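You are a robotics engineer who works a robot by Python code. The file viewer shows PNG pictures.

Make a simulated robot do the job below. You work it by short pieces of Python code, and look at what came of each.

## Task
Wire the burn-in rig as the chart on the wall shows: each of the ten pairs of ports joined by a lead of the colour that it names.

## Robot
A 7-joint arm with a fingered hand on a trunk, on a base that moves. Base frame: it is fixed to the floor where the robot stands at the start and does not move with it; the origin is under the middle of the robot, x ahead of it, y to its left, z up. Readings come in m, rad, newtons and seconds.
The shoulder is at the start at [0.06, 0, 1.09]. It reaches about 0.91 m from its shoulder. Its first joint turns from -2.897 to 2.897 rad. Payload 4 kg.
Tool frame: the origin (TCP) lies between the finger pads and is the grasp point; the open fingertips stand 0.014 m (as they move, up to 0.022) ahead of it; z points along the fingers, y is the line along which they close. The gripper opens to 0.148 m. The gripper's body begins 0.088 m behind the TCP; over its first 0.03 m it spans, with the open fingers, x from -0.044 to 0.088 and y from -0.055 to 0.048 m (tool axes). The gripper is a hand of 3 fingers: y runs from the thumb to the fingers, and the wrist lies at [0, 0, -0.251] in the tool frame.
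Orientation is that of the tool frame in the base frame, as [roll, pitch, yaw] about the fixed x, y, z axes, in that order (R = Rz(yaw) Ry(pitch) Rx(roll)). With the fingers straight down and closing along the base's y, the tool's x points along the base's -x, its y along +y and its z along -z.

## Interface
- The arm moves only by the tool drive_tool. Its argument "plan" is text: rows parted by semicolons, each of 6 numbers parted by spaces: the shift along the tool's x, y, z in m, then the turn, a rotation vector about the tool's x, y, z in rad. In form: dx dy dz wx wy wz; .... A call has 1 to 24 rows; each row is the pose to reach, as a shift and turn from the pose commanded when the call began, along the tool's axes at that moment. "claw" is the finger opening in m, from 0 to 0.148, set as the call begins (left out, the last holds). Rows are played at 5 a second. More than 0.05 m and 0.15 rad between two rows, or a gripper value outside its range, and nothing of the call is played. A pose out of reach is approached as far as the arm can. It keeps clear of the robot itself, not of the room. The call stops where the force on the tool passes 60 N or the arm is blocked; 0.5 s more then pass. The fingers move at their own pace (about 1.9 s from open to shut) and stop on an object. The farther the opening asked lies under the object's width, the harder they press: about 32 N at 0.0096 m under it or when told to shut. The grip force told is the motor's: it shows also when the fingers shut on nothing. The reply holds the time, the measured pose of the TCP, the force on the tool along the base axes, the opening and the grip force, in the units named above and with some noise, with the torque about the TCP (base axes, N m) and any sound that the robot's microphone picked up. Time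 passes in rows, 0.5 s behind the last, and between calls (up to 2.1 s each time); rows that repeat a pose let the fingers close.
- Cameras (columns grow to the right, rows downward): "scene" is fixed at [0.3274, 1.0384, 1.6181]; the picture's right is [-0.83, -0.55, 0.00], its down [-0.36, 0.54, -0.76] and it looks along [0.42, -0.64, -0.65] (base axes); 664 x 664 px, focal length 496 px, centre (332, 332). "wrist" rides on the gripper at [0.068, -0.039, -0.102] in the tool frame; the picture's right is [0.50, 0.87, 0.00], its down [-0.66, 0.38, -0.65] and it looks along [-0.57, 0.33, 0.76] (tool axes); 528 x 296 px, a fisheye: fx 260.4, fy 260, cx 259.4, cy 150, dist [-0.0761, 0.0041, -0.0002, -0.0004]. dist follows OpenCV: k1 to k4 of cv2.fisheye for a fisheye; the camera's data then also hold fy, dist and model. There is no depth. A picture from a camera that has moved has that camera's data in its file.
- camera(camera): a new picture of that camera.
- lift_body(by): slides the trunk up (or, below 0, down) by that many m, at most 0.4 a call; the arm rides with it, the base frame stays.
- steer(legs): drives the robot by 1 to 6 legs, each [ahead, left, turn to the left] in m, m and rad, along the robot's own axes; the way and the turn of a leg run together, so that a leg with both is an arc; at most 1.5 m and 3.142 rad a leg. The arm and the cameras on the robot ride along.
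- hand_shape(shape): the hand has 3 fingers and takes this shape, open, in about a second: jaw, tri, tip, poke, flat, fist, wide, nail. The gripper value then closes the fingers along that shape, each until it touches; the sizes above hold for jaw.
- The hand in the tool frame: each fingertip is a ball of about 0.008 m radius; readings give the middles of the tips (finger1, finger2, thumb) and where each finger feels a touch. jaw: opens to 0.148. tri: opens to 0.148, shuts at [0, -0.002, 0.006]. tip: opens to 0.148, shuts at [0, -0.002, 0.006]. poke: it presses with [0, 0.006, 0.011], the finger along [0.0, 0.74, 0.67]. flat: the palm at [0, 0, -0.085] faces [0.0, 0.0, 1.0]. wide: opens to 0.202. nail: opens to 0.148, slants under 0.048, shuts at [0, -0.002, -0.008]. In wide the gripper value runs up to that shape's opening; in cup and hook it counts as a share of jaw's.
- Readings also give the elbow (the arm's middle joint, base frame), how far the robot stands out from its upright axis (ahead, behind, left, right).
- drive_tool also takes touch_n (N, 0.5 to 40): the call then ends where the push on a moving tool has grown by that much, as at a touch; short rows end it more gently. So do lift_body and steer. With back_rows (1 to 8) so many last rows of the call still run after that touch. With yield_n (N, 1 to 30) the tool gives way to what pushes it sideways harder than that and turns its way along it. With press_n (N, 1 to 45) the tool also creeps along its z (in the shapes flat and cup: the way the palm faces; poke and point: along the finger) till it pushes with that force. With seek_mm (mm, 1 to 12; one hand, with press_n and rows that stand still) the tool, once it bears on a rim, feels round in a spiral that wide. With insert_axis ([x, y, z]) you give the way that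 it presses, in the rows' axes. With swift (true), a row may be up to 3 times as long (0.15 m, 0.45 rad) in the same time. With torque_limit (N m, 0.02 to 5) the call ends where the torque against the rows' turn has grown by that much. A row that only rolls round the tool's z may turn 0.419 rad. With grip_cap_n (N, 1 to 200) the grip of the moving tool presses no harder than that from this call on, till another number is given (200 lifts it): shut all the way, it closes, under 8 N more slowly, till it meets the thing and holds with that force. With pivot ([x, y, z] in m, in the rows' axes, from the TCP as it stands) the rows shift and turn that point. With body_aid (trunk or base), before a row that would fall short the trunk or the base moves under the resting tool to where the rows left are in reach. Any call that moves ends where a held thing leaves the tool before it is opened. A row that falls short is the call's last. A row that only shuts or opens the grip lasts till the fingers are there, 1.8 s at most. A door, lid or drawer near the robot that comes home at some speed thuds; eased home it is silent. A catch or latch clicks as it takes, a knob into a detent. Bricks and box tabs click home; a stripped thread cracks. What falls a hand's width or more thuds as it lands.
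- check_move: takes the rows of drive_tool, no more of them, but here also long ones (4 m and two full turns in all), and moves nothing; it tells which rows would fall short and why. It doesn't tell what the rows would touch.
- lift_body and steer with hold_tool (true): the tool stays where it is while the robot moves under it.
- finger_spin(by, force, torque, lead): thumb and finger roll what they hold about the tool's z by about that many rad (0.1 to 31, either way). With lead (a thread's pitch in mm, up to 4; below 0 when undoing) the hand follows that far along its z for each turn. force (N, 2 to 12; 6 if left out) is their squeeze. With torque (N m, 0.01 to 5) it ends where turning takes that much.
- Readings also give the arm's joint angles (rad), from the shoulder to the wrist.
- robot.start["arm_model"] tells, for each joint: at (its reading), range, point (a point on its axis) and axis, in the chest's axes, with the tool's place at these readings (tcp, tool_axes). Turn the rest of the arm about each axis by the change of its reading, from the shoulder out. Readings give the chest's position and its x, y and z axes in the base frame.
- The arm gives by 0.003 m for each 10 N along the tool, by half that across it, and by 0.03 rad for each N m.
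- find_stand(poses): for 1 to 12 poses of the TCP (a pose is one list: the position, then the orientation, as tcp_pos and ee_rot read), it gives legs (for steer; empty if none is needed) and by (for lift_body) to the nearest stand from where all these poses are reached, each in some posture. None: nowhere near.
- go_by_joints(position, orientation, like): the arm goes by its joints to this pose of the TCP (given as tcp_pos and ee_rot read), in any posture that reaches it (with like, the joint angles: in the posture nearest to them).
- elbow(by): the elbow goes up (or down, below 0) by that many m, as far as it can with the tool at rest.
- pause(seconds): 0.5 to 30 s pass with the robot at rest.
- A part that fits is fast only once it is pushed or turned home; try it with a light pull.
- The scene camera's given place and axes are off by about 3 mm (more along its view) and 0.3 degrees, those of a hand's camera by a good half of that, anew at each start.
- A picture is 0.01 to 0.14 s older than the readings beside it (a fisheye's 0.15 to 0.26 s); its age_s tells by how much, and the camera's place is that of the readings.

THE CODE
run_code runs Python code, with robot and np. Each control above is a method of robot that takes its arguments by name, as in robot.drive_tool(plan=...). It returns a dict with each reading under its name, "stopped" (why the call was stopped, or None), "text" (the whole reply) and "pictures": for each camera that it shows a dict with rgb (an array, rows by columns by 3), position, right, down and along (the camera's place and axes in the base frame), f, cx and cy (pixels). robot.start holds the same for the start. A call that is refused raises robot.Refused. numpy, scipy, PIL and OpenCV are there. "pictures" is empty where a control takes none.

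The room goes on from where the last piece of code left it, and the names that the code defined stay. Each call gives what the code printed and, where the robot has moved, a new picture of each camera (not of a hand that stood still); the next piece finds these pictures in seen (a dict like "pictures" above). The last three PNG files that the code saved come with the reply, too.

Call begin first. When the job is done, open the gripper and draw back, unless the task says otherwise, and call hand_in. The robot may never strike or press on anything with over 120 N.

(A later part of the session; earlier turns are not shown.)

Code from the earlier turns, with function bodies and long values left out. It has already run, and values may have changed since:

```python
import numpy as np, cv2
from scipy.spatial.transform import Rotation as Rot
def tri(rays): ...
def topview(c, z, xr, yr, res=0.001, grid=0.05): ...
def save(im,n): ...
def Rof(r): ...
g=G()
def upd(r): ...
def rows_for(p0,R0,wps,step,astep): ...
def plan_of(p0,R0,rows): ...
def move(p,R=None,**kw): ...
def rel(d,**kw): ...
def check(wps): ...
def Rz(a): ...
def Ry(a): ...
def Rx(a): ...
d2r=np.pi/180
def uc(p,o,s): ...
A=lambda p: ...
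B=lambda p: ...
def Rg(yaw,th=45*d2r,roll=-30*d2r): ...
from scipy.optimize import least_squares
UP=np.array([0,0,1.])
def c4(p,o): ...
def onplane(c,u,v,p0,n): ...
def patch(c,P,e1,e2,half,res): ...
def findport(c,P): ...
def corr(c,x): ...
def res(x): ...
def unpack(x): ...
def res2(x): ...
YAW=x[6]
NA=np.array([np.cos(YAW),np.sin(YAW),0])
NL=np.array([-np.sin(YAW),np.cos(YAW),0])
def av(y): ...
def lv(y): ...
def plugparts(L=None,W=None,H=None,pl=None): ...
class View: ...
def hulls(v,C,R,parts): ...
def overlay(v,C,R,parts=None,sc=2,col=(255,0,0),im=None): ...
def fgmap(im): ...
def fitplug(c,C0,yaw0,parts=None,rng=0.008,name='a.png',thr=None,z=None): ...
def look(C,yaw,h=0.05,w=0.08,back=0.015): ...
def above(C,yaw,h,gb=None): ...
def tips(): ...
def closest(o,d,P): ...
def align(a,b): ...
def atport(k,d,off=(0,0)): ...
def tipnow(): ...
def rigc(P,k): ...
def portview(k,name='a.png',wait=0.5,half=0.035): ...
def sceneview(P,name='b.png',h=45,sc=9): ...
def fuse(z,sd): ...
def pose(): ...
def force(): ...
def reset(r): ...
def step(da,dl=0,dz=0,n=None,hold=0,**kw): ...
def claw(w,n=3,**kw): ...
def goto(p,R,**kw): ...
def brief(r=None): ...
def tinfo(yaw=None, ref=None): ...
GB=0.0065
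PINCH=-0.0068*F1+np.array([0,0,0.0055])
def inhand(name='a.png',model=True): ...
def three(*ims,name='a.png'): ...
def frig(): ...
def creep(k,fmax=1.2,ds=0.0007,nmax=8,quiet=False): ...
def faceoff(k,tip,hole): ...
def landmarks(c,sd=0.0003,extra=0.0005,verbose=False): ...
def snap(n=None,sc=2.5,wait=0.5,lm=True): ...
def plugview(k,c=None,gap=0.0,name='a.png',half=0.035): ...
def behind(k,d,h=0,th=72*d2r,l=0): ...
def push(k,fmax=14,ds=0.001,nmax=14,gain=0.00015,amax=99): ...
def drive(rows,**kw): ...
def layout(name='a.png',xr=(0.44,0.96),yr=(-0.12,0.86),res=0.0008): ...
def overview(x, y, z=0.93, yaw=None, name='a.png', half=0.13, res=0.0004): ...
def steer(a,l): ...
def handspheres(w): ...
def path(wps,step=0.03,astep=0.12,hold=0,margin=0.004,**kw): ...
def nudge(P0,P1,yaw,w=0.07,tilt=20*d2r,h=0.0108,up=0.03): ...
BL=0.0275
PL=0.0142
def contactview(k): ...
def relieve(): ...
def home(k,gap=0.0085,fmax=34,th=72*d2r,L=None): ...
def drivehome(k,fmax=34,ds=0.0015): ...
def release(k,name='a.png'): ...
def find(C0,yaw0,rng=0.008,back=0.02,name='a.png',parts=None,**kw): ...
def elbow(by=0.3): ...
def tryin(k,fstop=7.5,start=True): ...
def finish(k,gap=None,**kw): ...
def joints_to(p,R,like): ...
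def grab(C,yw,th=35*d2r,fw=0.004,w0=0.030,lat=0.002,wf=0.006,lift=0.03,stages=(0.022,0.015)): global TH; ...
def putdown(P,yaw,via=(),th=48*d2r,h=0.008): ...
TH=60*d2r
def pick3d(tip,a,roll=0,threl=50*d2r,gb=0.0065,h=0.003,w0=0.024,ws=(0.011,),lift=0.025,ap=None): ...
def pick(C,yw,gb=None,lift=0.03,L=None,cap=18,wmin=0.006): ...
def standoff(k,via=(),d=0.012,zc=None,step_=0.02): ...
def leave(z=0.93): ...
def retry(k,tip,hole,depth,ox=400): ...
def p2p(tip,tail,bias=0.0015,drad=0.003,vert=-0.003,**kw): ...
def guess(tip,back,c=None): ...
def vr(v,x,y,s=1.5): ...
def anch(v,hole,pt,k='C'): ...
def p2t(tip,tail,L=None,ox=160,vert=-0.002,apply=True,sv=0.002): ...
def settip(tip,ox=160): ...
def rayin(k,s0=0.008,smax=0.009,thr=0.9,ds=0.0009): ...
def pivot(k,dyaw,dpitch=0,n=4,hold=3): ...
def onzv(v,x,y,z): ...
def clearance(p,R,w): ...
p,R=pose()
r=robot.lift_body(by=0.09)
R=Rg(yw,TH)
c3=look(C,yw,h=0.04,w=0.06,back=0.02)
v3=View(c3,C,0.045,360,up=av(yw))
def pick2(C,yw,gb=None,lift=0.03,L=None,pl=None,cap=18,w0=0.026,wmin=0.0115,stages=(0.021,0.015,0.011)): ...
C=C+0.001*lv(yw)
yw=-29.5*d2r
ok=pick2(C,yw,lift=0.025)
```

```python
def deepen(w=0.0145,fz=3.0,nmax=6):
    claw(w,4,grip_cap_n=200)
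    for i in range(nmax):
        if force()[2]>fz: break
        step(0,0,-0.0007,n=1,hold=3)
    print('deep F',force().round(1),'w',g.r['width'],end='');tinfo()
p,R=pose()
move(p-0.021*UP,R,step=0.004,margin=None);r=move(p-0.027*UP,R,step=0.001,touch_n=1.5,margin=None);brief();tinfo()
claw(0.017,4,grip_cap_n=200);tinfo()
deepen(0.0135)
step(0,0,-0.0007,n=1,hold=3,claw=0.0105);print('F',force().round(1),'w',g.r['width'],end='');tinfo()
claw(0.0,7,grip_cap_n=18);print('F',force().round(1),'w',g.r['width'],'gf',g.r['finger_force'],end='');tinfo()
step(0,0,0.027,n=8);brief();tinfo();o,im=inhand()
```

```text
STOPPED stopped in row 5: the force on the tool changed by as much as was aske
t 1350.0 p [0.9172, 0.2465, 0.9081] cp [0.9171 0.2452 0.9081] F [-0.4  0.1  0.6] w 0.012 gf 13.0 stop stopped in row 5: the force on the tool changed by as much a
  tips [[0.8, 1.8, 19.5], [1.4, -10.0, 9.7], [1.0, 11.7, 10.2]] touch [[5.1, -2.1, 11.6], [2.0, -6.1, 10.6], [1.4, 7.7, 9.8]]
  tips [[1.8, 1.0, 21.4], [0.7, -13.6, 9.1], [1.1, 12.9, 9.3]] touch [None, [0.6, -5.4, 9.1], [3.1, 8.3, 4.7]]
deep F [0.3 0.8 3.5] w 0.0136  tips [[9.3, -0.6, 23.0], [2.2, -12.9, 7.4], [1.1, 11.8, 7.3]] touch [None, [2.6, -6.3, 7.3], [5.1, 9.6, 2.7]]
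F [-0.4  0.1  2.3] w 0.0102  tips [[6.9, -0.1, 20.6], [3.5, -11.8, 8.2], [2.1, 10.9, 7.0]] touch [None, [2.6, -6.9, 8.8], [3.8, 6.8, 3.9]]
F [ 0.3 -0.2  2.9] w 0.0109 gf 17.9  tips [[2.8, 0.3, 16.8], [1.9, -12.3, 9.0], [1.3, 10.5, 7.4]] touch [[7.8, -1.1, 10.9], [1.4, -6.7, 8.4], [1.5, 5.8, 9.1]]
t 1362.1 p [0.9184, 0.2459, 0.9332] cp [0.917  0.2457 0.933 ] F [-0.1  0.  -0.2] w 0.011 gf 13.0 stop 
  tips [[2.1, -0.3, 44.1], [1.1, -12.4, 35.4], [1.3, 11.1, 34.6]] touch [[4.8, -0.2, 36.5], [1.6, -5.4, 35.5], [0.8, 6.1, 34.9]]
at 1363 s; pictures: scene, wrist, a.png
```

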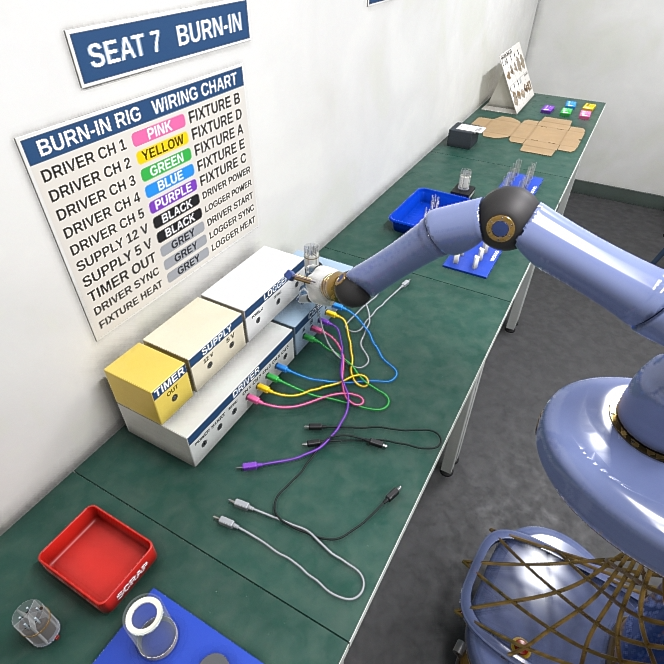

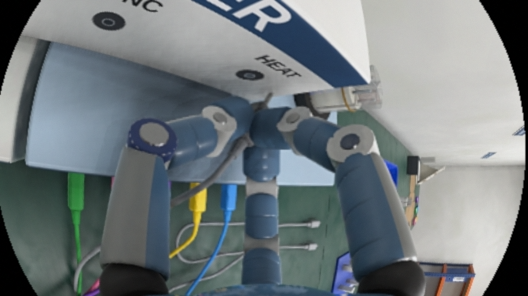

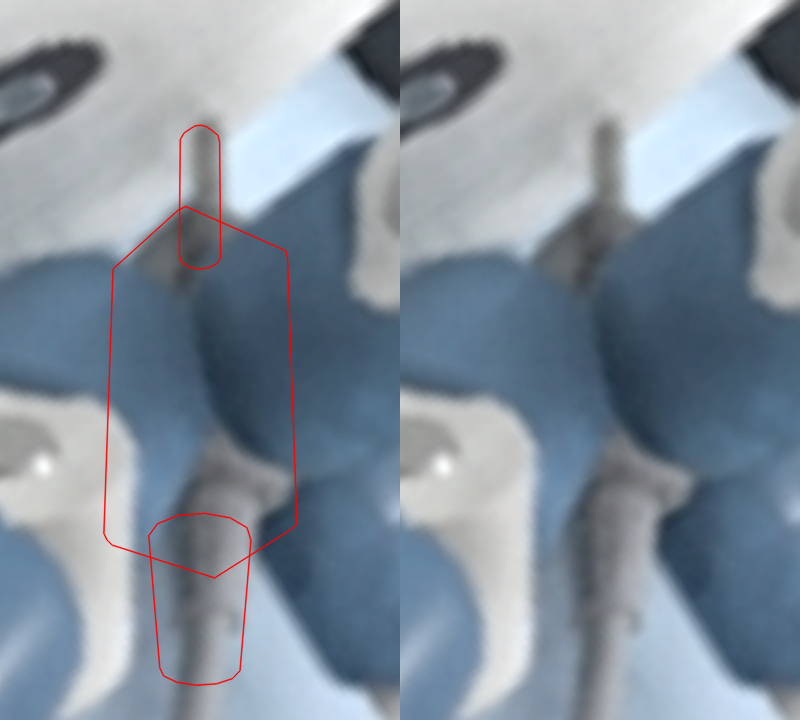

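```python
def st(tag=''):
    upd(robot.pause(seconds=0.5));print(tag,'F',force().round(1),'w',g.r['width'],'gf',g.r['finger_force'],end='');tinfo()
p,R=pose()
move(p-0.021*UP,R,step=0.004,margin=None);r=move(p-0.028*UP,R,step=0.001,touch_n=1.5,margin=None)
claw(0.018,4,grip_cap_n=200);st('open')
deepen(0.0145,fz=2.0)
for w in (0.0115,0.0085,0.0055):
    step(0,0,-0.0005,n=1,hold=4,claw=w);st(w)
step(0,0,0.012,n=8);st('up');upd(robot.pause(seconds=3));st('later');o,im=inhand()
```

```text
STOPPED stopped in row 6: the force on the tool changed by as much as was aske
open F [-0.4  0.1  1.6] w 0.0176 gf 0.1  tips [[6.5, -0.3, 22.7], [0.6, -14.6, 7.4], [0.3, 14.2, 7.9]] touch [None, None, [5.4, 12.6, -0.8]]
deep F [-0.   0.6  2.7] w 0.0117  tips [[9.8, -0.7, 21.6], [0.8, -14.4, 7.3], [1.0, 12.4, 7.2]] touch [None, [-15.5, -28.5, -2.0], [3.8, 8.7, 1.9]]
0.0115 F [ 0.4 -0.1  3.1] w 0.0132 gf 0.0  tips [[9.8, -0.7, 21.1], [1.1, -14.0, 7.8], [1.5, 12.1, 6.6]] touch [None, [-15.1, -27.4, -3.3], [5.3, 8.8, 1.4]]
0.0085 F [ 0.7 -0.6  3.6] w 0.0121 gf 12.8  tips [[4.6, -0.4, 16.3], [0.4, -13.1, 8.5], [1.9, 10.8, 7.7]] touch [[9.7, -1.3, 10.4], [1.2, -5.8, 7.7], [0.9, 5.4, 7.4]]
0.0055 F [ 0.6 -0.3  5. ] w 0.0121 gf 22.7  tips [[4.6, -0.4, 15.8], [0.4, -13.1, 8.0], [1.6, 9.0, 8.1]] touch [[9.2, -0.6, 10.0], [1.5, -7.8, 8.3], [1.3, 5.1, 8.3]]
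up F [-0.2  0.4 -0.1] w 0.0119 gf 21.4  tips [[2.7, -0.4, 27.0], [0.7, -10.7, 19.8], [1.0, 10.5, 19.9]] touch [[4.5, -0.9, 19.9], [-0.1, -7.6, 20.4], [0.6, 4.9, 19.4]]
later F [ 0.4 -0.2 -0. ] w 0.0118 gf 20.9  tips [[2.7, -0.4, 27.0], [0.7, -10.7, 19.8], [1.0, 10.5, 19.9]] touch [[3.9, -1.3, 20.5], [1.2, -6.3, 20.4], [0.6, 5.5, 19.3]]
at 1386 s; pictures: scene, wrist, a.png
```

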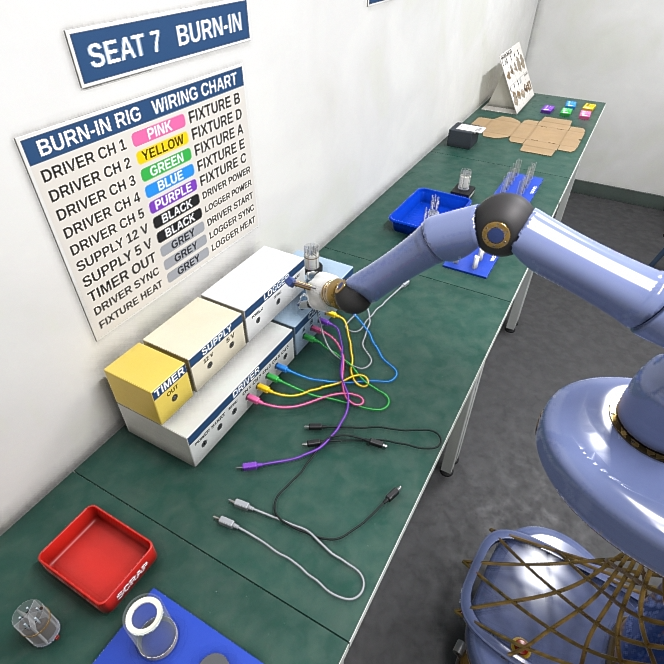

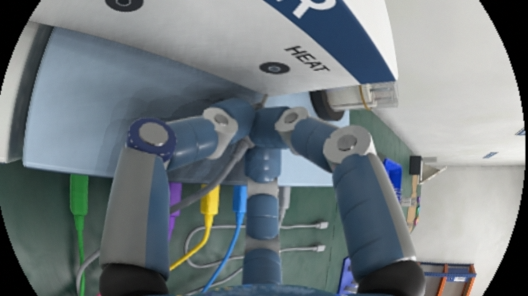

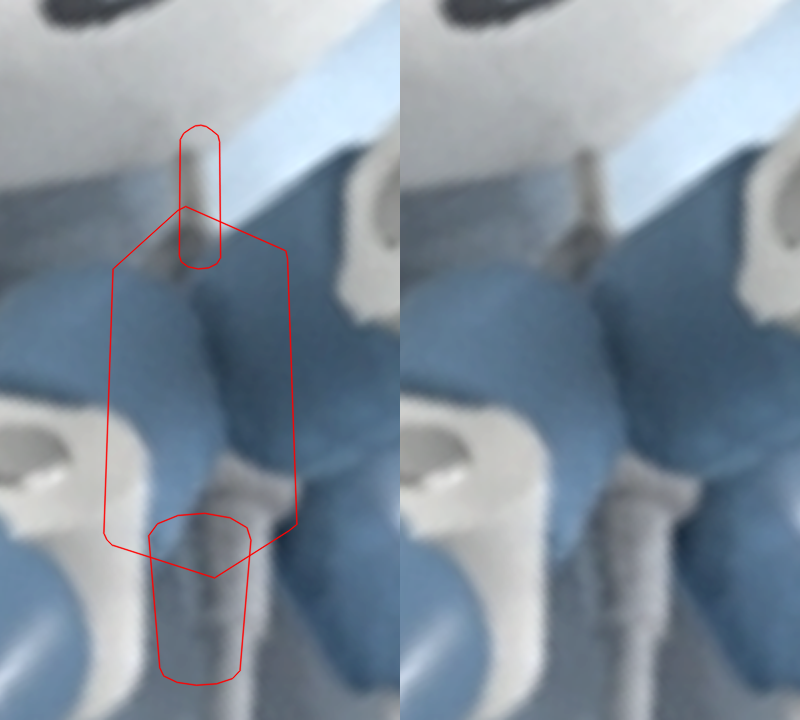

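```python
ZT=0.80
p2p((190,148),(235,625),vert=-0.003)
p,R=pose();move(p-0.015*NA+0.022*UP,R,step=0.006)
g.yaw=YAW
move(*atport('LHEAT',0.022,(0,0.004)),step=0.006,astep=0.06)
goto(*atport('LHEAT',0.012),step=0.005);o,im=inhand();brief();tinfo();print(g.r['joint angles'])
```

```text
res [ 0.94 -1.56 -0.22 -1.77] tip moved [-0.2 -1.3 -3.3] pitch -7.5 yaw -33.9
t 1392.0 p [0.8993, 0.2504, 0.9374] cp [0.8981 0.2516 0.9361] F [-0.13  0.28 -0.51] w 0.012 gf 21.6 stop 
  tips [[1.7, 0.7, 136.3], [1.6, -10.6, 129.7], [1.8, 10.5, 129.9]] touch [[3.5, 0.2, 130.2], [2.4, -6.6, 129.6], [1.7, 5.9, 129.1]]
[0.44, 1.101, 0.412, 1.545, -0.25, -0.572, 0.801]
at 1392 s; pictures: scene, wrist, a.png
```

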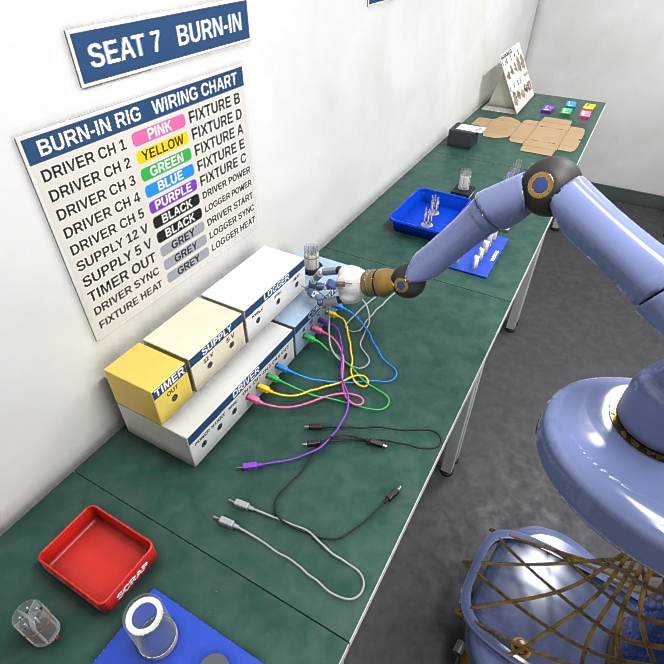

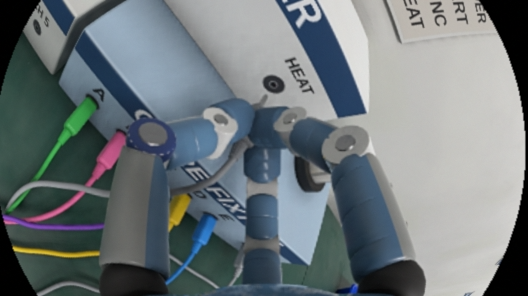

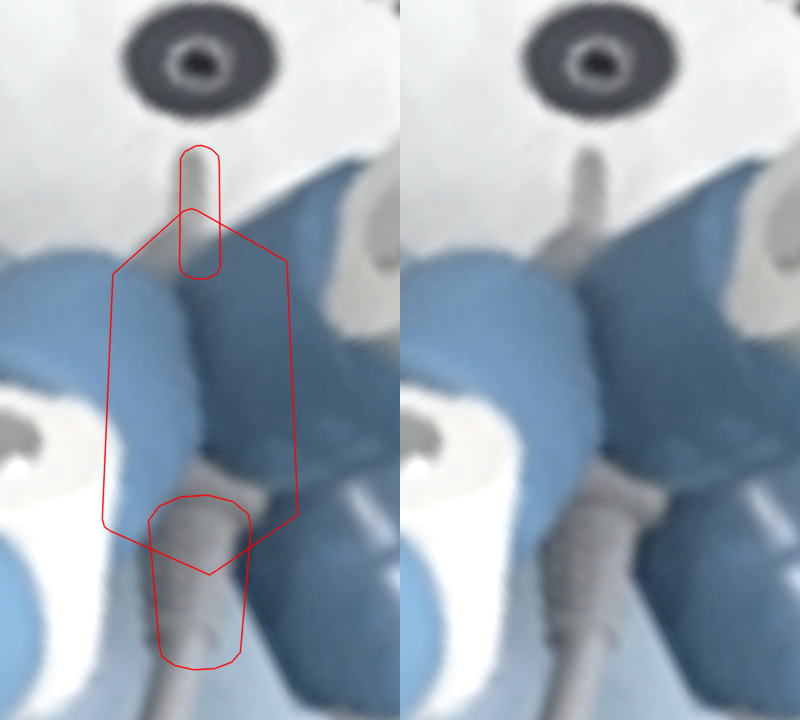

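```python
p2p((193,146),(180,642))
st_,depth=tryin('LHEAT',fstop=6.0);print(st_,depth);contactview('LHEAT');tinfo();brief()
```

```text
res [ 0.9  -0.86 -1.04 -1.66] tip moved [-1.   1.3  0.7] pitch 1.9 yaw 0.1
-1.9 [-0.2 -0.2 -0.2]; -0.8 [ 0.1  0.  -0. ]; 0.1 [-0.  -0.2  0.2]; 1.2 [ 0.   0.2 -0.5]; 2.2 [-0.4 -0.7 -0.4]; 3.4 [-0.1 -0.9 -0.4]; 3.9 [-1.2  0.3 -0.3]; 4.4 [-2.3  0.4 -0.2]; 4.8 [-3.8  0.   0.3]; 6.1 [-3.   0.6  0.4]; 6.9 [-3.3 -0.7 -0. ]; 8.1 [-2.8 -0.8 -0.3]; 8.4 [-4.6 -1.1 -0.1]; 9.3 [-4.9 -0.8  1.1]; 
tip [11.152  -1.3625  0.8533]
in 9.331100214155267
tip in port frame (a,l,z) mm [11.152  -1.3625  0.8533] F [-5.14 -1.07  0.89]
  tips [[2.5, 0.6, 139.0], [1.3, -10.7, 132.5], [1.6, 10.4, 132.6]] touch [[2.2, -0.3, 133.5], [2.4, -6.8, 131.8], [1.3, 6.5, 132.0]]
t 1414.4 p [0.9195, 0.2518, 0.9387] cp [0.9218 0.2518 0.9389] F [-5.14 -1.07  0.89] w 0.0126 gf 23.6 stop
at 1414 s; pictures: scene, wrist, a.png
```

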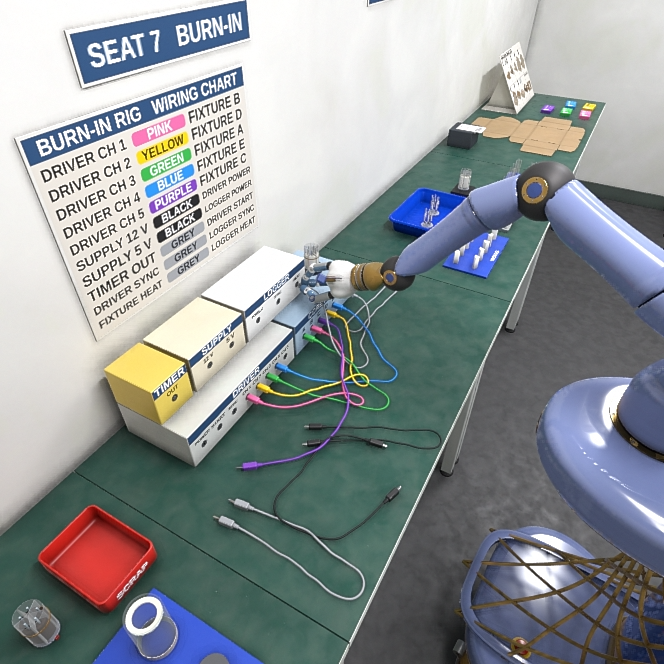

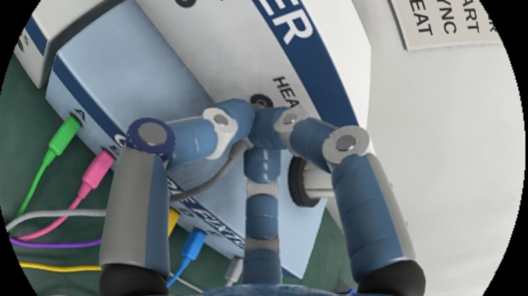

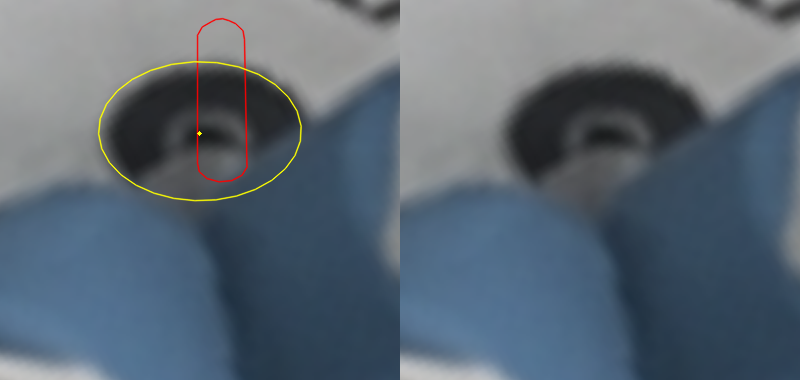

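```python
if home('LHEAT',gap=0.007): release('LHEAT');leave(z=1.0)
```

```text
F [-0.4  0.   0.3] w 0.0027  tips [[9.3, 0.1, 136.0], [4.5, -8.1, 120.0], [4.2, 6.9, 119.9]] touch [[11.4, -1.0, 130.6], [6.3, -4.4, 121.2], [4.8, 2.0, 122.9]]
-0.0 [-4. -1.  2.] ; 0.8 [-6. -1.  2.] ; 2.2 [-6. -1.  2.] ; 3.4 [-7. -2.  2.] ; 3.9 [-10.  -1.   1.] ; 4.3 [-13.  -1.   2.] ; 7.0 [-10.  -1.   2.] snap; 7.7 [-12.  -0.   2.] ; 8.0 [-15.  -0.   2.] ; 8.7 [-18.  -0.   1.] ; 9.0 [-21.  -0.   2.] ; 
SNAP None
j [0.534, 0.817, 0.468, 1.841, -0.157, -0.494, 0.764]
at 1441 s; pictures: scene, wrist, a.png
```

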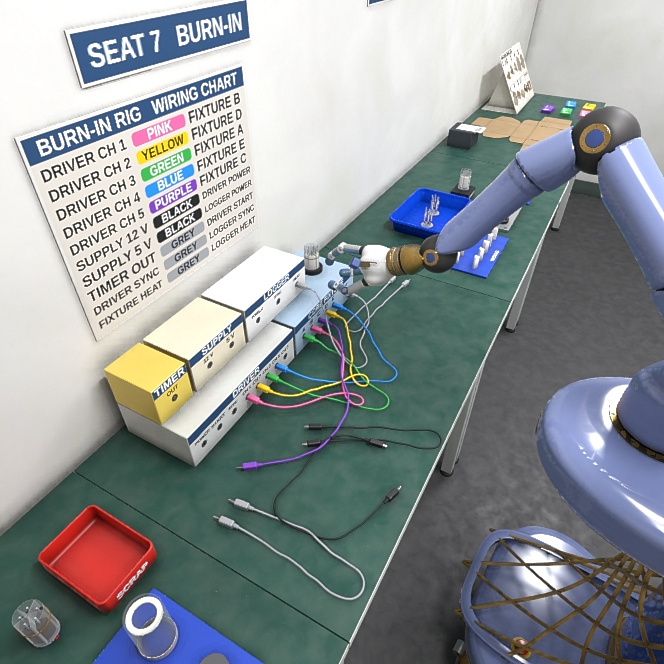

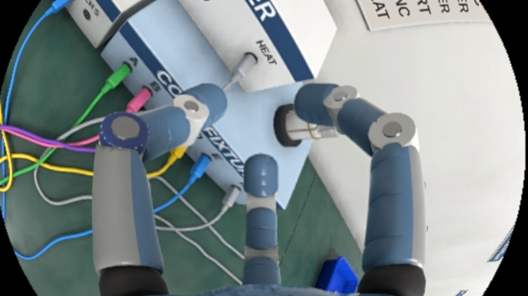

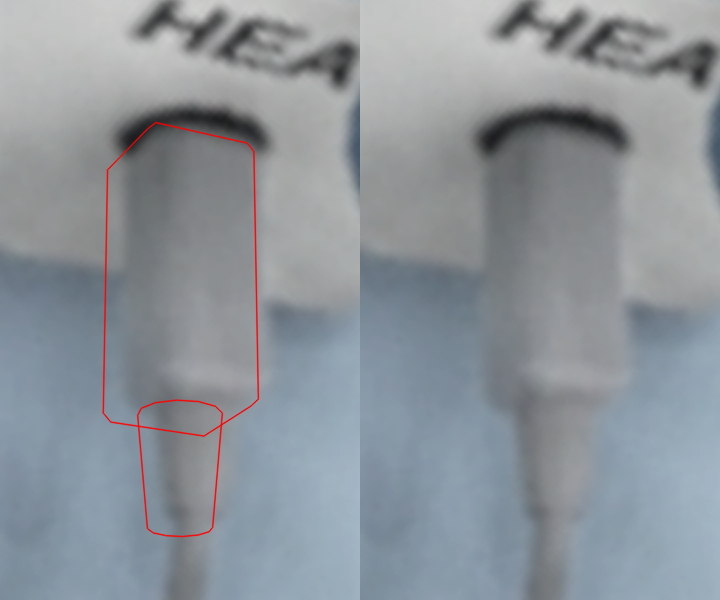

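```python
p,R=pose();move([0.74,0.30,1.05],R)
r=robot.lift_body(by=-0.09);reset(r)
steer(-0.04,0.20)
c=overview(0.66,0.60,z=0.95,half=0.20,res=0.0004);print(g.r['joint angles'])
```

```text
base [0.0615, 0.5177, -0.001] None
[-0.023, 0.382, 0.185, 2.096, 1.223, -0.141, 0.922]
at 1451 s; pictures: scene, wrist, a.png
```

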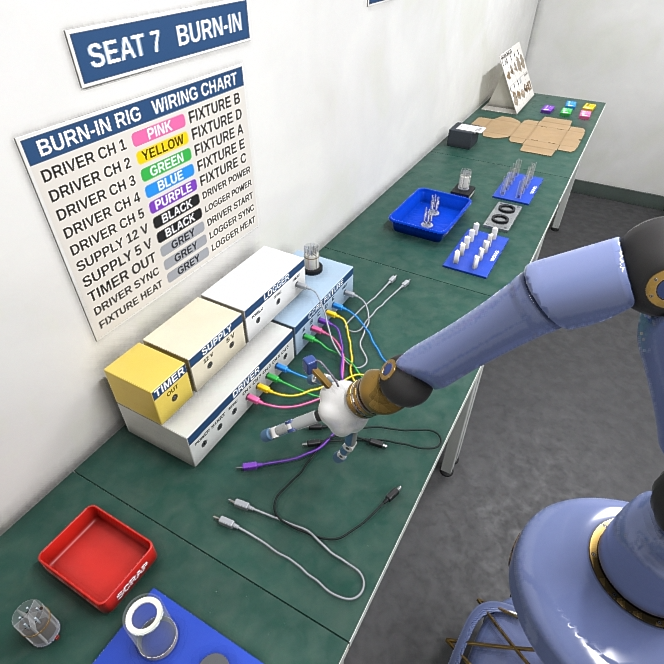

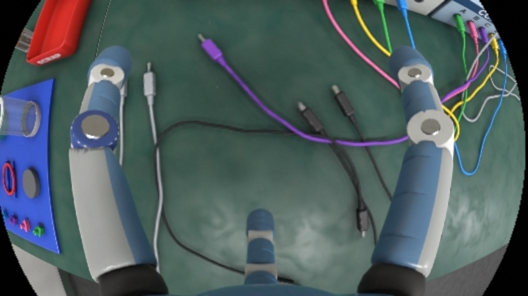

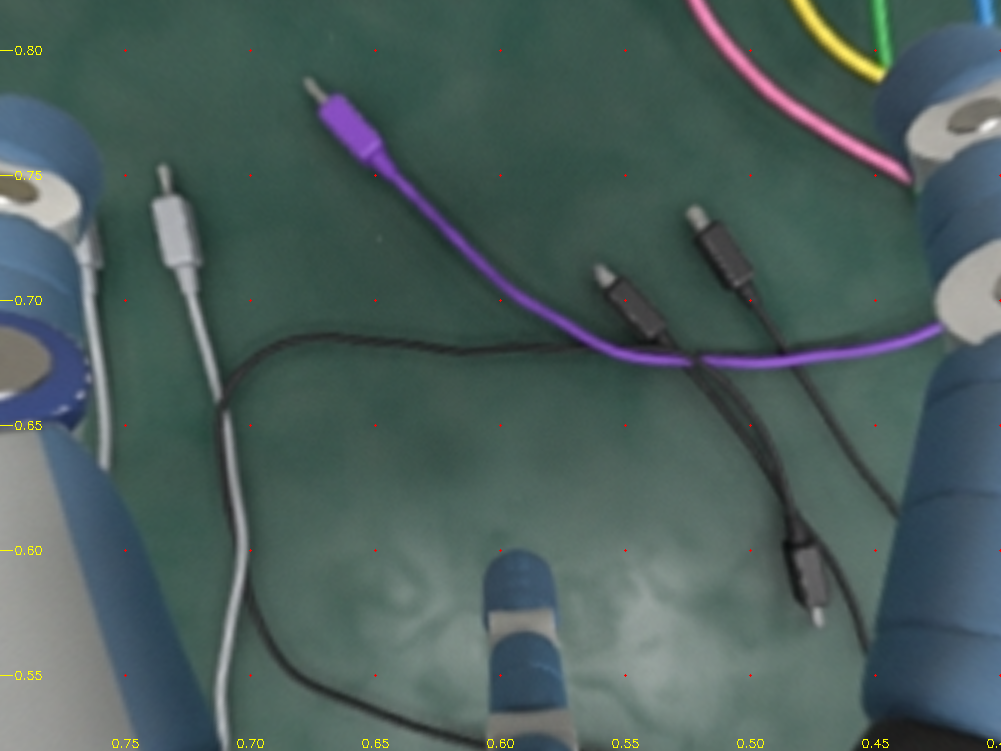

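```python
print([(j['range']) for j in robot.start['arm_model']['joints']] if 'joints' in robot.start['arm_model'] else robot.start['arm_model'])
ca=overview(0.655,0.50,z=0.895,name=None)
cb=overview(0.60,0.49,z=0.895,name=None)
print(g.r['joint angles'])
ims=[]
for c,P,y in [(ca,(0.717,0.511,0.806),30),(ca,(0.697,0.545,0.806),42),(cb,(0.59,0.477,0.806),-167)]:
    v=View(c,np.array(P),0.035,350,up=av(y*d2r));ims.append(np.clip((cv2.resize(v.im,None,fx=1.2,fy=1.2,interpolation=cv2.INTER_CUBIC)/150.)**0.8*255,0,255).astype(np.uint8))
save(np.hstack(ims),'a.png');save(topview(cb,0.806,(0.50,0.75),(0.38,0.62),0.0003),'b.png')
```

```text
{'at': [-0.10018, -0.13299, 0.02461, 1.93941, 0.0, 1.335, -1.44635], 'range': [[-2.86234, 2.86234], [-1.46608, 2.05949], [-2.56563, 2.56563], [0.03491, 2.56563], [-2.86234, 2.86234], [-2.00713, 2.00713], [-3.00197, 3.00197]], 'point': [[0.06, -0.0001, -0.1617], [0.06, -0.0001, 0.0002], [0.0467, -0.0014, 0.1003], [0.0515, -0.0001, 0.3387], [0.1598, 0.0135, 0.35], [0.372, 0.0399, 0.2986], [0.372, 0.0397, 0.2286]], 'axis': [[0.0, 0.0001, -1.0], [-0.1, 0.995, 0.0001], [-0.1319, -0.0133, 0.9912], [-0.1242, 0.9923, -0.0032], [0.9649, 0.12, -0.2336], [-0.1242, 0.9923, -0.0032], [0.0004, -0.0032, -1.0]], 'slides': [False, False, False, False, False, False, False], 'tcp': [0.3721, 0.0391, 0.048], 'tool_axes': [[-1.0, -0.0001, -0.0004], [-0.0001, 1.0, -0.0032], [0.0004, -0.0032, -1.0]]}
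[0.833, 0.541, 0.803, 2.347, 0.511, -0.363, 1.225]
at 1455 s; pictures: scene, wrist, a.png, b.png
```

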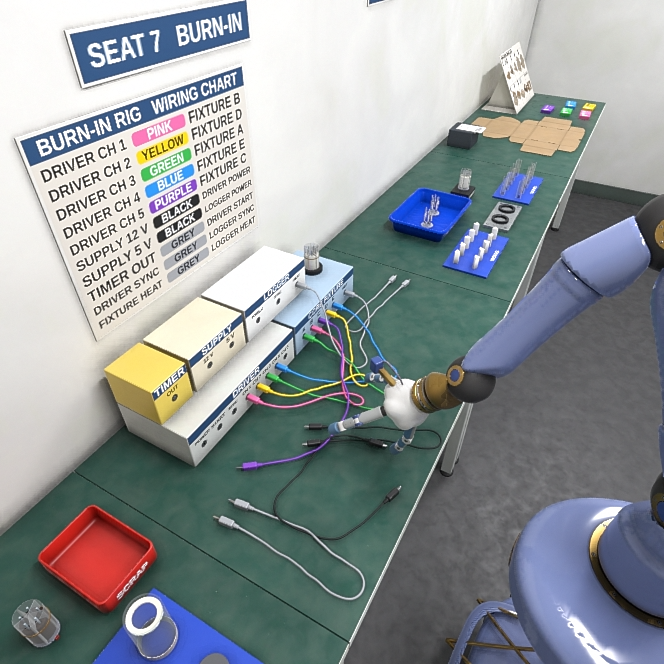

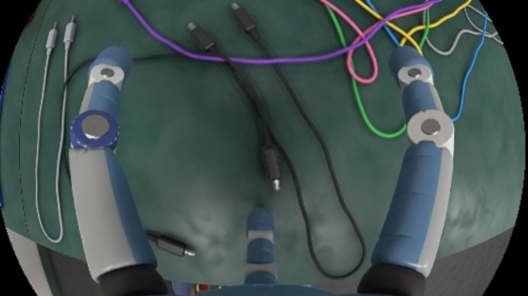

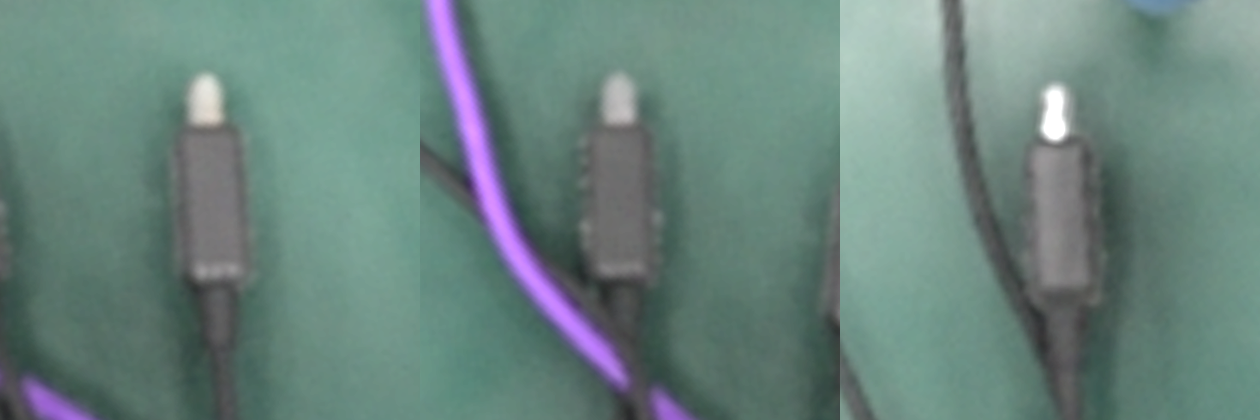

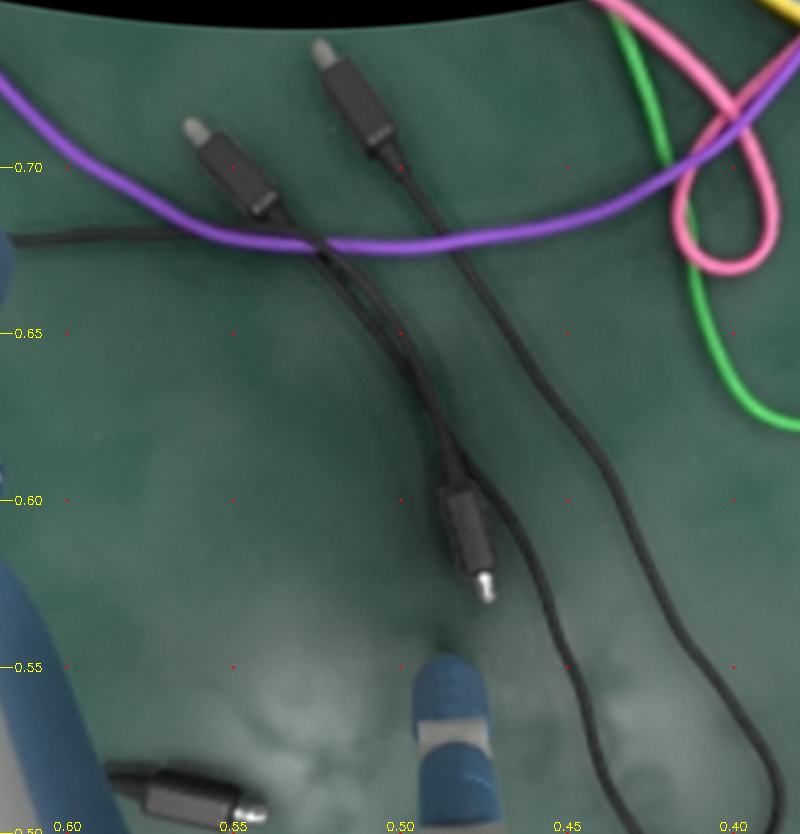

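```python
AM=robot.start['arm_model'];print([k for k in g.r.keys()]);print({k:g.r[k] for k in g.r if 'chest' in k})
JP=np.array(AM['point']);JA=np.array(AM['axis']);J0=np.array(AM['at']);JR=np.array(AM['range'])
def fk(q):
    R=np.eye(3);t=np.zeros(3);el=None
    for i in range(7):
        Q=Rot.from_rotvec(JA[i]/np.linalg.norm(JA[i])*(q[i]-J0[i])).as_matrix();t=t+R@(JP[i]-Q@JP[i]);R=R@Q
        if i==3: el=R@JP[3]+t
    return R@np.array(AM['tcp'])+t,R@np.array(AM['tool_axes']).T,el
p,R,el=fk(g.r['joint angles']);print(p,g.r['tcp_pos'],np.round(R-Rof(g.r),2))
```

```text
['stopped', 'text', 'time', 'tcp_pos', 'ee_rot', 'contact_force', 'mean force', 'wrist_torque', 'width', 'finger_force', 'shape', 'fingertips', 'joint angles', 'elbow', 'trunk travel left (down, up)', 'robot x, y, heading', 'stands out', 'chest position', 'chest axes', 'pictures']
{'chest position': [0.0618, 0.5152, 1.0625], 'chest axes': [[1.0, 0.0042, -0.0001], [-0.0042, 1.0, 0.0], [0.0001, 0.0, 1.0]]}
[ 0.5449 -0.0283 -0.1766] [0.6078, 0.4889, 0.8859] [[-0. -0.  0.]
 [-0.  0. -0.]
 [ 0.  0.  0.]]
at 1455 s; pictures: none, as the robot has not moved
```

```python
def ik(p,R,q0,chest=None,wq=0.02):
    ch=np.array(g.r['chest position']) if chest is None else np.array(chest);CA=np.array(g.r['chest axes']).T
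    pl=CA.T@(np.array(p)-ch);Rl=CA.T@R
    def f(q):
        a,B,_=fk(q);return np.r_[(a-pl)*10,Rot.from_matrix(B.T@Rl).as_rotvec()*2,(q-q0)*wq]
    q0=np.array(q0,float);s=least_squares(f,np.clip(q0,JR[:,0]+.03,JR[:,1]-.03),bounds=(JR[:,0]+.02,JR[:,1]-.02))
    return s.x,np.linalg.norm(s.fun[:6])
q=np.array([0,0.7,0,1.6,2.6,-1.5,0.8])
for yw_,P in [(-168,(0.597,0.481,0.815)),(-168,(0.6,0.48,0.90)),(-130,(0.63,0.49,0.91)),(-90,(0.68,0.51,0.91)),(-45,(0.72,0.55,0.89)),(0,(0.76,0.58,0.82))]:
    q,e=ik(P,Rg(yw_*d2r,35*d2r),q);print(yw_,q.round(2),round(e,4),(fk(q)[2]+g.r['chest position']).round(2))
```

```text
-168 [ 0.11  1.17  0.22  0.98  2.84 -1.62  0.96] 0.0005 [0.44 0.49 1.16]
-168 [ 0.12  1.05  0.25  0.95  2.84 -1.77  0.95] 0.0 [0.43 0.49 1.2 ]
-130 [ 0.    0.99  0.29  1.04  2.55 -1.66  0.51] 0.0001 [0.42 0.52 1.22]
-90 [-0.04  0.89  0.36  1.25  2.26 -1.37  0.12] 0.0002 [0.41 0.54 1.25]
-45 [ 0.04  0.78  0.44  1.58  1.94 -0.89 -0.23] 0.0002 [0.38 0.52 1.28]
0 [ 0.19  0.89  0.44  1.66  1.56 -0.33 -0.63] 0.0002 [0.4  0.48 1.25]
at 1455 s; pictures: none, as the robot has not moved
```

```python
p,R=pose();move(p+0.07*UP,R,claw=0.06)
steer(0.02,0.09)
Cb=np.array([0.591,0.480,0.807]);yb=-168*d2r
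R=Rg(yb,38*d2r)
joints_to(Cb-0.02*av(yb)+0.12*UP,R,[0.3,1.0,0.2,1.1,2.65,-1.65,0.9])
move(Cb-0.012*av(yb)+0.055*UP-R@PINCH,R,claw=0.06);cc=snap(wait=0.7);print(g.r['joint angles'])
def bright(im,s=1.5): return np.clip((cv2.resize(im,None,fx=s,fy=s,interpolation=cv2.INTER_CUBIC)/150.)**0.8*255,0,255).astype(np.uint8)
v1=View(cb,Cb,0.035,400,up=av(yb));v2=View(cc,Cb,0.035,400,up=av(yb))
save(np.hstack([bright(v1.im),bright(v2.im)]),'a.png')
```

```text
base [0.0843, 0.6036, 0.004] None
joints [0.286, 1.063, 0.346, 0.876, 2.681, -1.89, 0.831] elbow [0.4441, 0.5309, 1.1955] None
[0.335, 1.1, 0.401, 1.007, 2.646, -1.754, 0.904]
at 1462 s; pictures: scene, wrist, a.png
```

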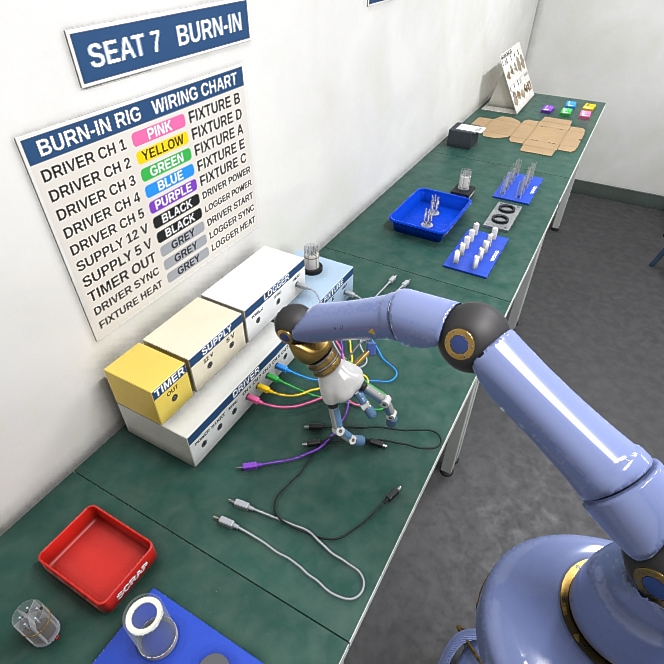

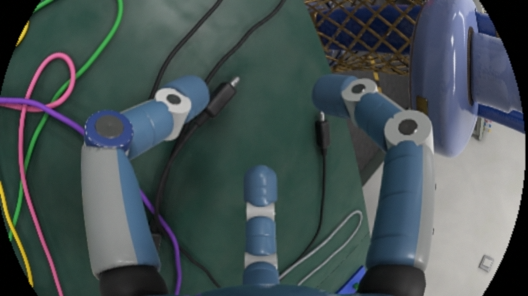

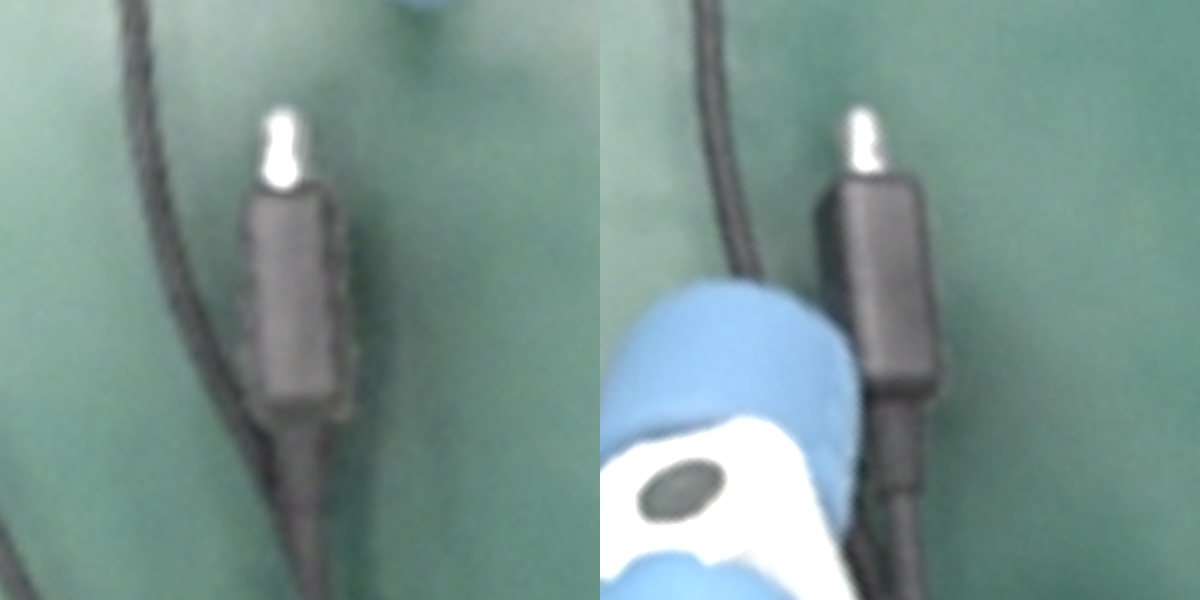

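```python
PT={}
for nm,a,b_ in [('tip',(282,105),(260,104)),('tail',(303,512),(301,490)),('ft',(287,192),(281,180)),('rt',(297,402),(303,383))]:
    T,er=tri([vr(v1,*a),vr(v2,*b_)]);print(nm,T,np.array(er)*1000);PT[nm]=T
a_=PT['tip']-PT['tail'];print(np.linalg.norm(a_),np.arctan2(a_[1],a_[0])/d2r,np.arcsin(a_[2]/np.linalg.norm(a_))/d2r,np.linalg.norm(PT['ft']-PT['rt']))
```

```text
tip [0.5676 0.4722 0.8019] [0.9588 0.9588]
tail [0.614  0.4849 0.8087] [1.1865 1.1865]
ft [0.5782 0.4753 0.8069] [0.9486 0.9486]
rt [0.602  0.4819 0.8102] [0.802 0.802]
0.04853526097333327 -164.66428302351977 -8.061964993077375 0.024891628497609168
at 1462 s; pictures: none, as the robot has not moved
```

```python
def sweep(P0,pts,yaw,th=38*d2r,w=0.05,h=0.0088,up=0.03):
    R=Rg(yaw,th,30*d2r);r=w/2+0.008;tip=np.array([0,-r,0.006])
    f=lambda P,z:np.array([P[0],P[1],ZT+z])-R@tip
    p0,_=pose();pa=f(P0,h+up)
    path([([p0[0],p0[1],max(p0[2],pa[2])],None),([pa[0],pa[1],max(p0[2],pa[2])],R),(pa,R)],claw=w,hold=2);snap()
    goto(f(P0,h+0.010),R,step=0.008,margin=None)
    r=move(f(P0,h-0.003),R,step=0.001,touch_n=1.5,margin=None);tinfo()
    z=g.cp[2]+0.0005
    r=path([([f(P,0)[0],f(P,0)[1],z],R) for P in pts],step=0.003,touch_n=5,margin=None);brief()
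    e=np.r_[np.array(pts[-1][:2])-np.array((pts[-2] if len(pts)>1 else P0)[:2]),0];e/=np.linalg.norm(e)
    p,_=pose();path([(p-e*0.003+[0,0,0.003],R),(p-e*0.003+[0,0,up],R)],step=0.008,margin=None)
yb=-164.7*d2r;g.yaw=yb
tipw=onzv(v1,282,105,0.805);print(tipw,onzv(v2,260,104,0.805))
P0=tipw+0.008*av(yb)+0.006*lv(yb)
sweep(P0,[P0+0.008*lv(yb)-0.004*av(yb),P0+0.024*lv(yb)-0.020*av(yb)],yb)
R=Rg(yb,38*d2r);path([(pose()[0]+0.02*UP,None),(Cb-0.012*av(yb)+0.055*UP-R@PINCH,R)],claw=0.07);cc=snap(wait=0.7);print(g.r['joint angles'])
v2=View(cc,Cb,0.035,400,up=av(yb));save(bright(v2.im),'a.png')
```

```text
[0.5688 0.4731 0.805 ] [0.5682 0.4707 0.805 ]
Traceback (most recent call last):
  File "code152", line 15, in <module>
    sweep(P0,[P0+0.008*lv(yb)-0.004*av(yb),P0+0.024*lv(yb)-0.020*av(yb)],yb)
    ~~~~~^^^^^^^^^^^^^^^^^^^^^^^^^^^^^^^^^^^^^^^^^^^^^^^^^^^^^^^^^^^^^^^^^^^
  File "code152", line 5, in sweep
    path([([p0[0],p0[1],max(p0[2],pa[2])],None),([pa[0],pa[1],max(p0[2],pa[2])],R),(pa,R)],claw=w,hold=2);snap()
    ~~~~^^^^^^^^^^^^^^^^^^^^^^^^^^^^^^^^^^^^^^^^^^^^^^^^^^^^^^^^^^^^^^^^^^^^^^^^^^^^^^^^^^^^^^^^^^^^^^^^^
  File "code52", line 26, in path
    if d<min(margin,c0[k]-0.0015): raise Exception('clearance %s %.4f at %s w %.3f'%(k,d,p,w))
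                                   ^^^^^^^^^^^^^^^^^^^^^^^^^^^^^^^^^^^^^^^^^^^^^^^^^^^^^^^^^^^
Exception: clearance bench -0.0029 at [0.5712 0.4971 0.8334] w 0.059
at 1462 s; pictures: none, as the robot has not moved
```

```python
def sweep(P0,pts,yaw,th=38*d2r,w=0.05,h=0.0088,up=0.03):
    R=Rg(yaw,th,30*d2r);r=w/2+0.008;tip=np.array([-.866*r,.5*r,0.006])
    f=lambda P,z:np.array([P[0],P[1],ZT+z])-R@tip
    p0,_=pose();pa=f(P0,h+up)
    path([([p0[0],p0[1],max(p0[2],pa[2])],None),([pa[0],pa[1],max(p0[2],pa[2])],R),(pa,R)],claw=w,hold=2);snap()
    goto(f(P0,h+0.010),R,step=0.008,margin=None)
    r=move(f(P0,h-0.003),R,step=0.001,touch_n=1.5,margin=None);tinfo()
    z=g.cp[2]+0.0005
    r=path([([f(P,0)[0],f(P,0)[1],z],R) for P in pts],step=0.003,touch_n=5,margin=None);brief()
    e=np.r_[np.array(pts[-1][:2])-np.array((pts[-2] if len(pts)>1 else P0)[:2]),0];e/=np.linalg.norm(e)
    p,_=pose();path([(p-e*0.003+[0,0,0.003],R),(p-e*0.003+[0,0,up],R)],step=0.008,margin=None)
P0=tipw+0.008*av(yb)+0.0065*lv(yb)
sweep(P0,[P0+0.008*lv(yb)-0.004*av(yb),P0+0.024*lv(yb)-0.020*av(yb)],yb)
R=Rg(yb,38*d2r);path([(pose()[0]+0.02*UP,None),(Cb-0.012*av(yb)+0.055*UP-R@PINCH,R)],claw=0.07);cc=snap(wait=0.7);print(g.r['joint angles'])
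v2=View(cc,Cb,0.035,400,up=av(yb));save(bright(v2.im),'a.png')
```

```text
STOPPED stopped in row 6: the force on the tool changed by as much as was aske
  tips [[16.3, -27.8, 46.4], [-22.6, 0.6, 16.8], [17.1, 28.4, 47.8]] touch [None, [-44.1, -0.4, 11.2], None]
t 1471.1 p [0.567, 0.4415, 0.844] cp [0.5669 0.441  0.8431] F [ 0.1 -0.2  0.1] w 0.0489 gf 0.1 stop 
[0.405, 1.136, 0.583, 1.016, 2.484, -1.794, 0.929]
at 1476 s; pictures: scene, wrist, a.png
```

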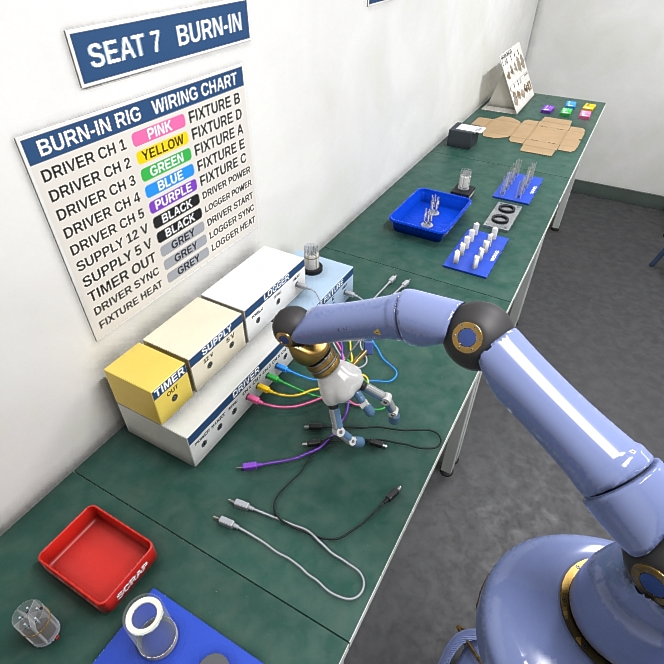

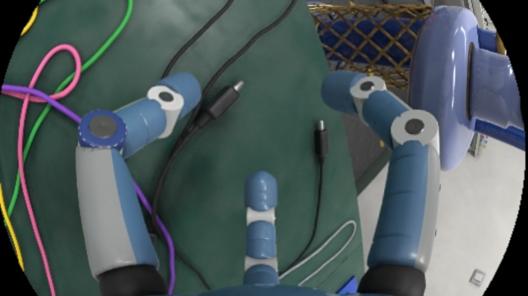

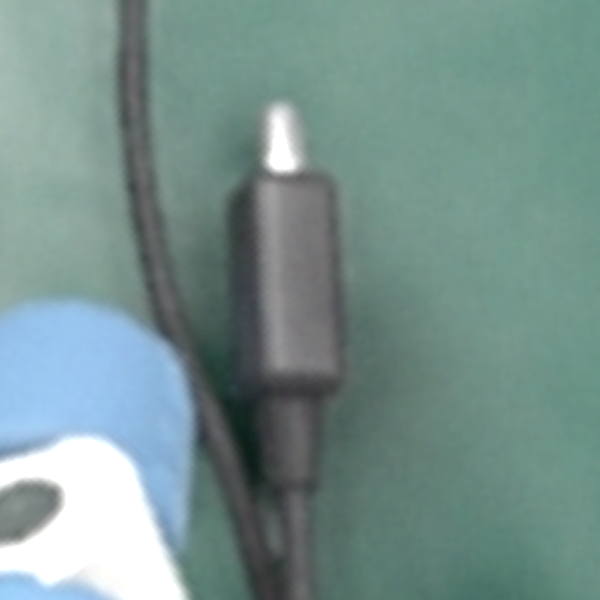

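```python
tipw=onzv(v2,281,100,0.805);print(tipw)
P0=tipw+0.008*av(yb)+0.0065*lv(yb)
sweep(P0,[P0+0.010*lv(yb)-0.002*av(yb),P0+0.026*lv(yb)-0.016*av(yb)],yb,th=14*d2r,w=0.07)
R=Rg(yb,38*d2r);path([(pose()[0]+0.02*UP,None),(Cb-0.012*av(yb)+0.055*UP-R@PINCH,R)],claw=0.07);cc=snap(wait=0.7);print(g.r['joint angles'])
v2=View(cc,Cb,0.035,400,up=av(yb));save(bright(v2.im),'a.png')
```

```text
[0.5672 0.4718 0.805 ]
STOPPED stopped in row 13: the force on the tool changed by as much as was ask
  tips [[22.7, -36.9, 24.4], [-39.9, -0.5, 8.8], [21.8, 37.2, 24.6]] touch [None, [-37.9, -1.1, -1.0], None]
t 1486.9 p [0.5455, 0.4316, 0.8253] cp [0.5447 0.432  0.8256] F [-1.8  0.8  2. ] w 0.0683 gf 0.0 stop 
[0.417, 1.152, 0.62, 1.0, 2.456, -1.813, 0.941]
at 1492 s; pictures: scene, wrist, a.png
```

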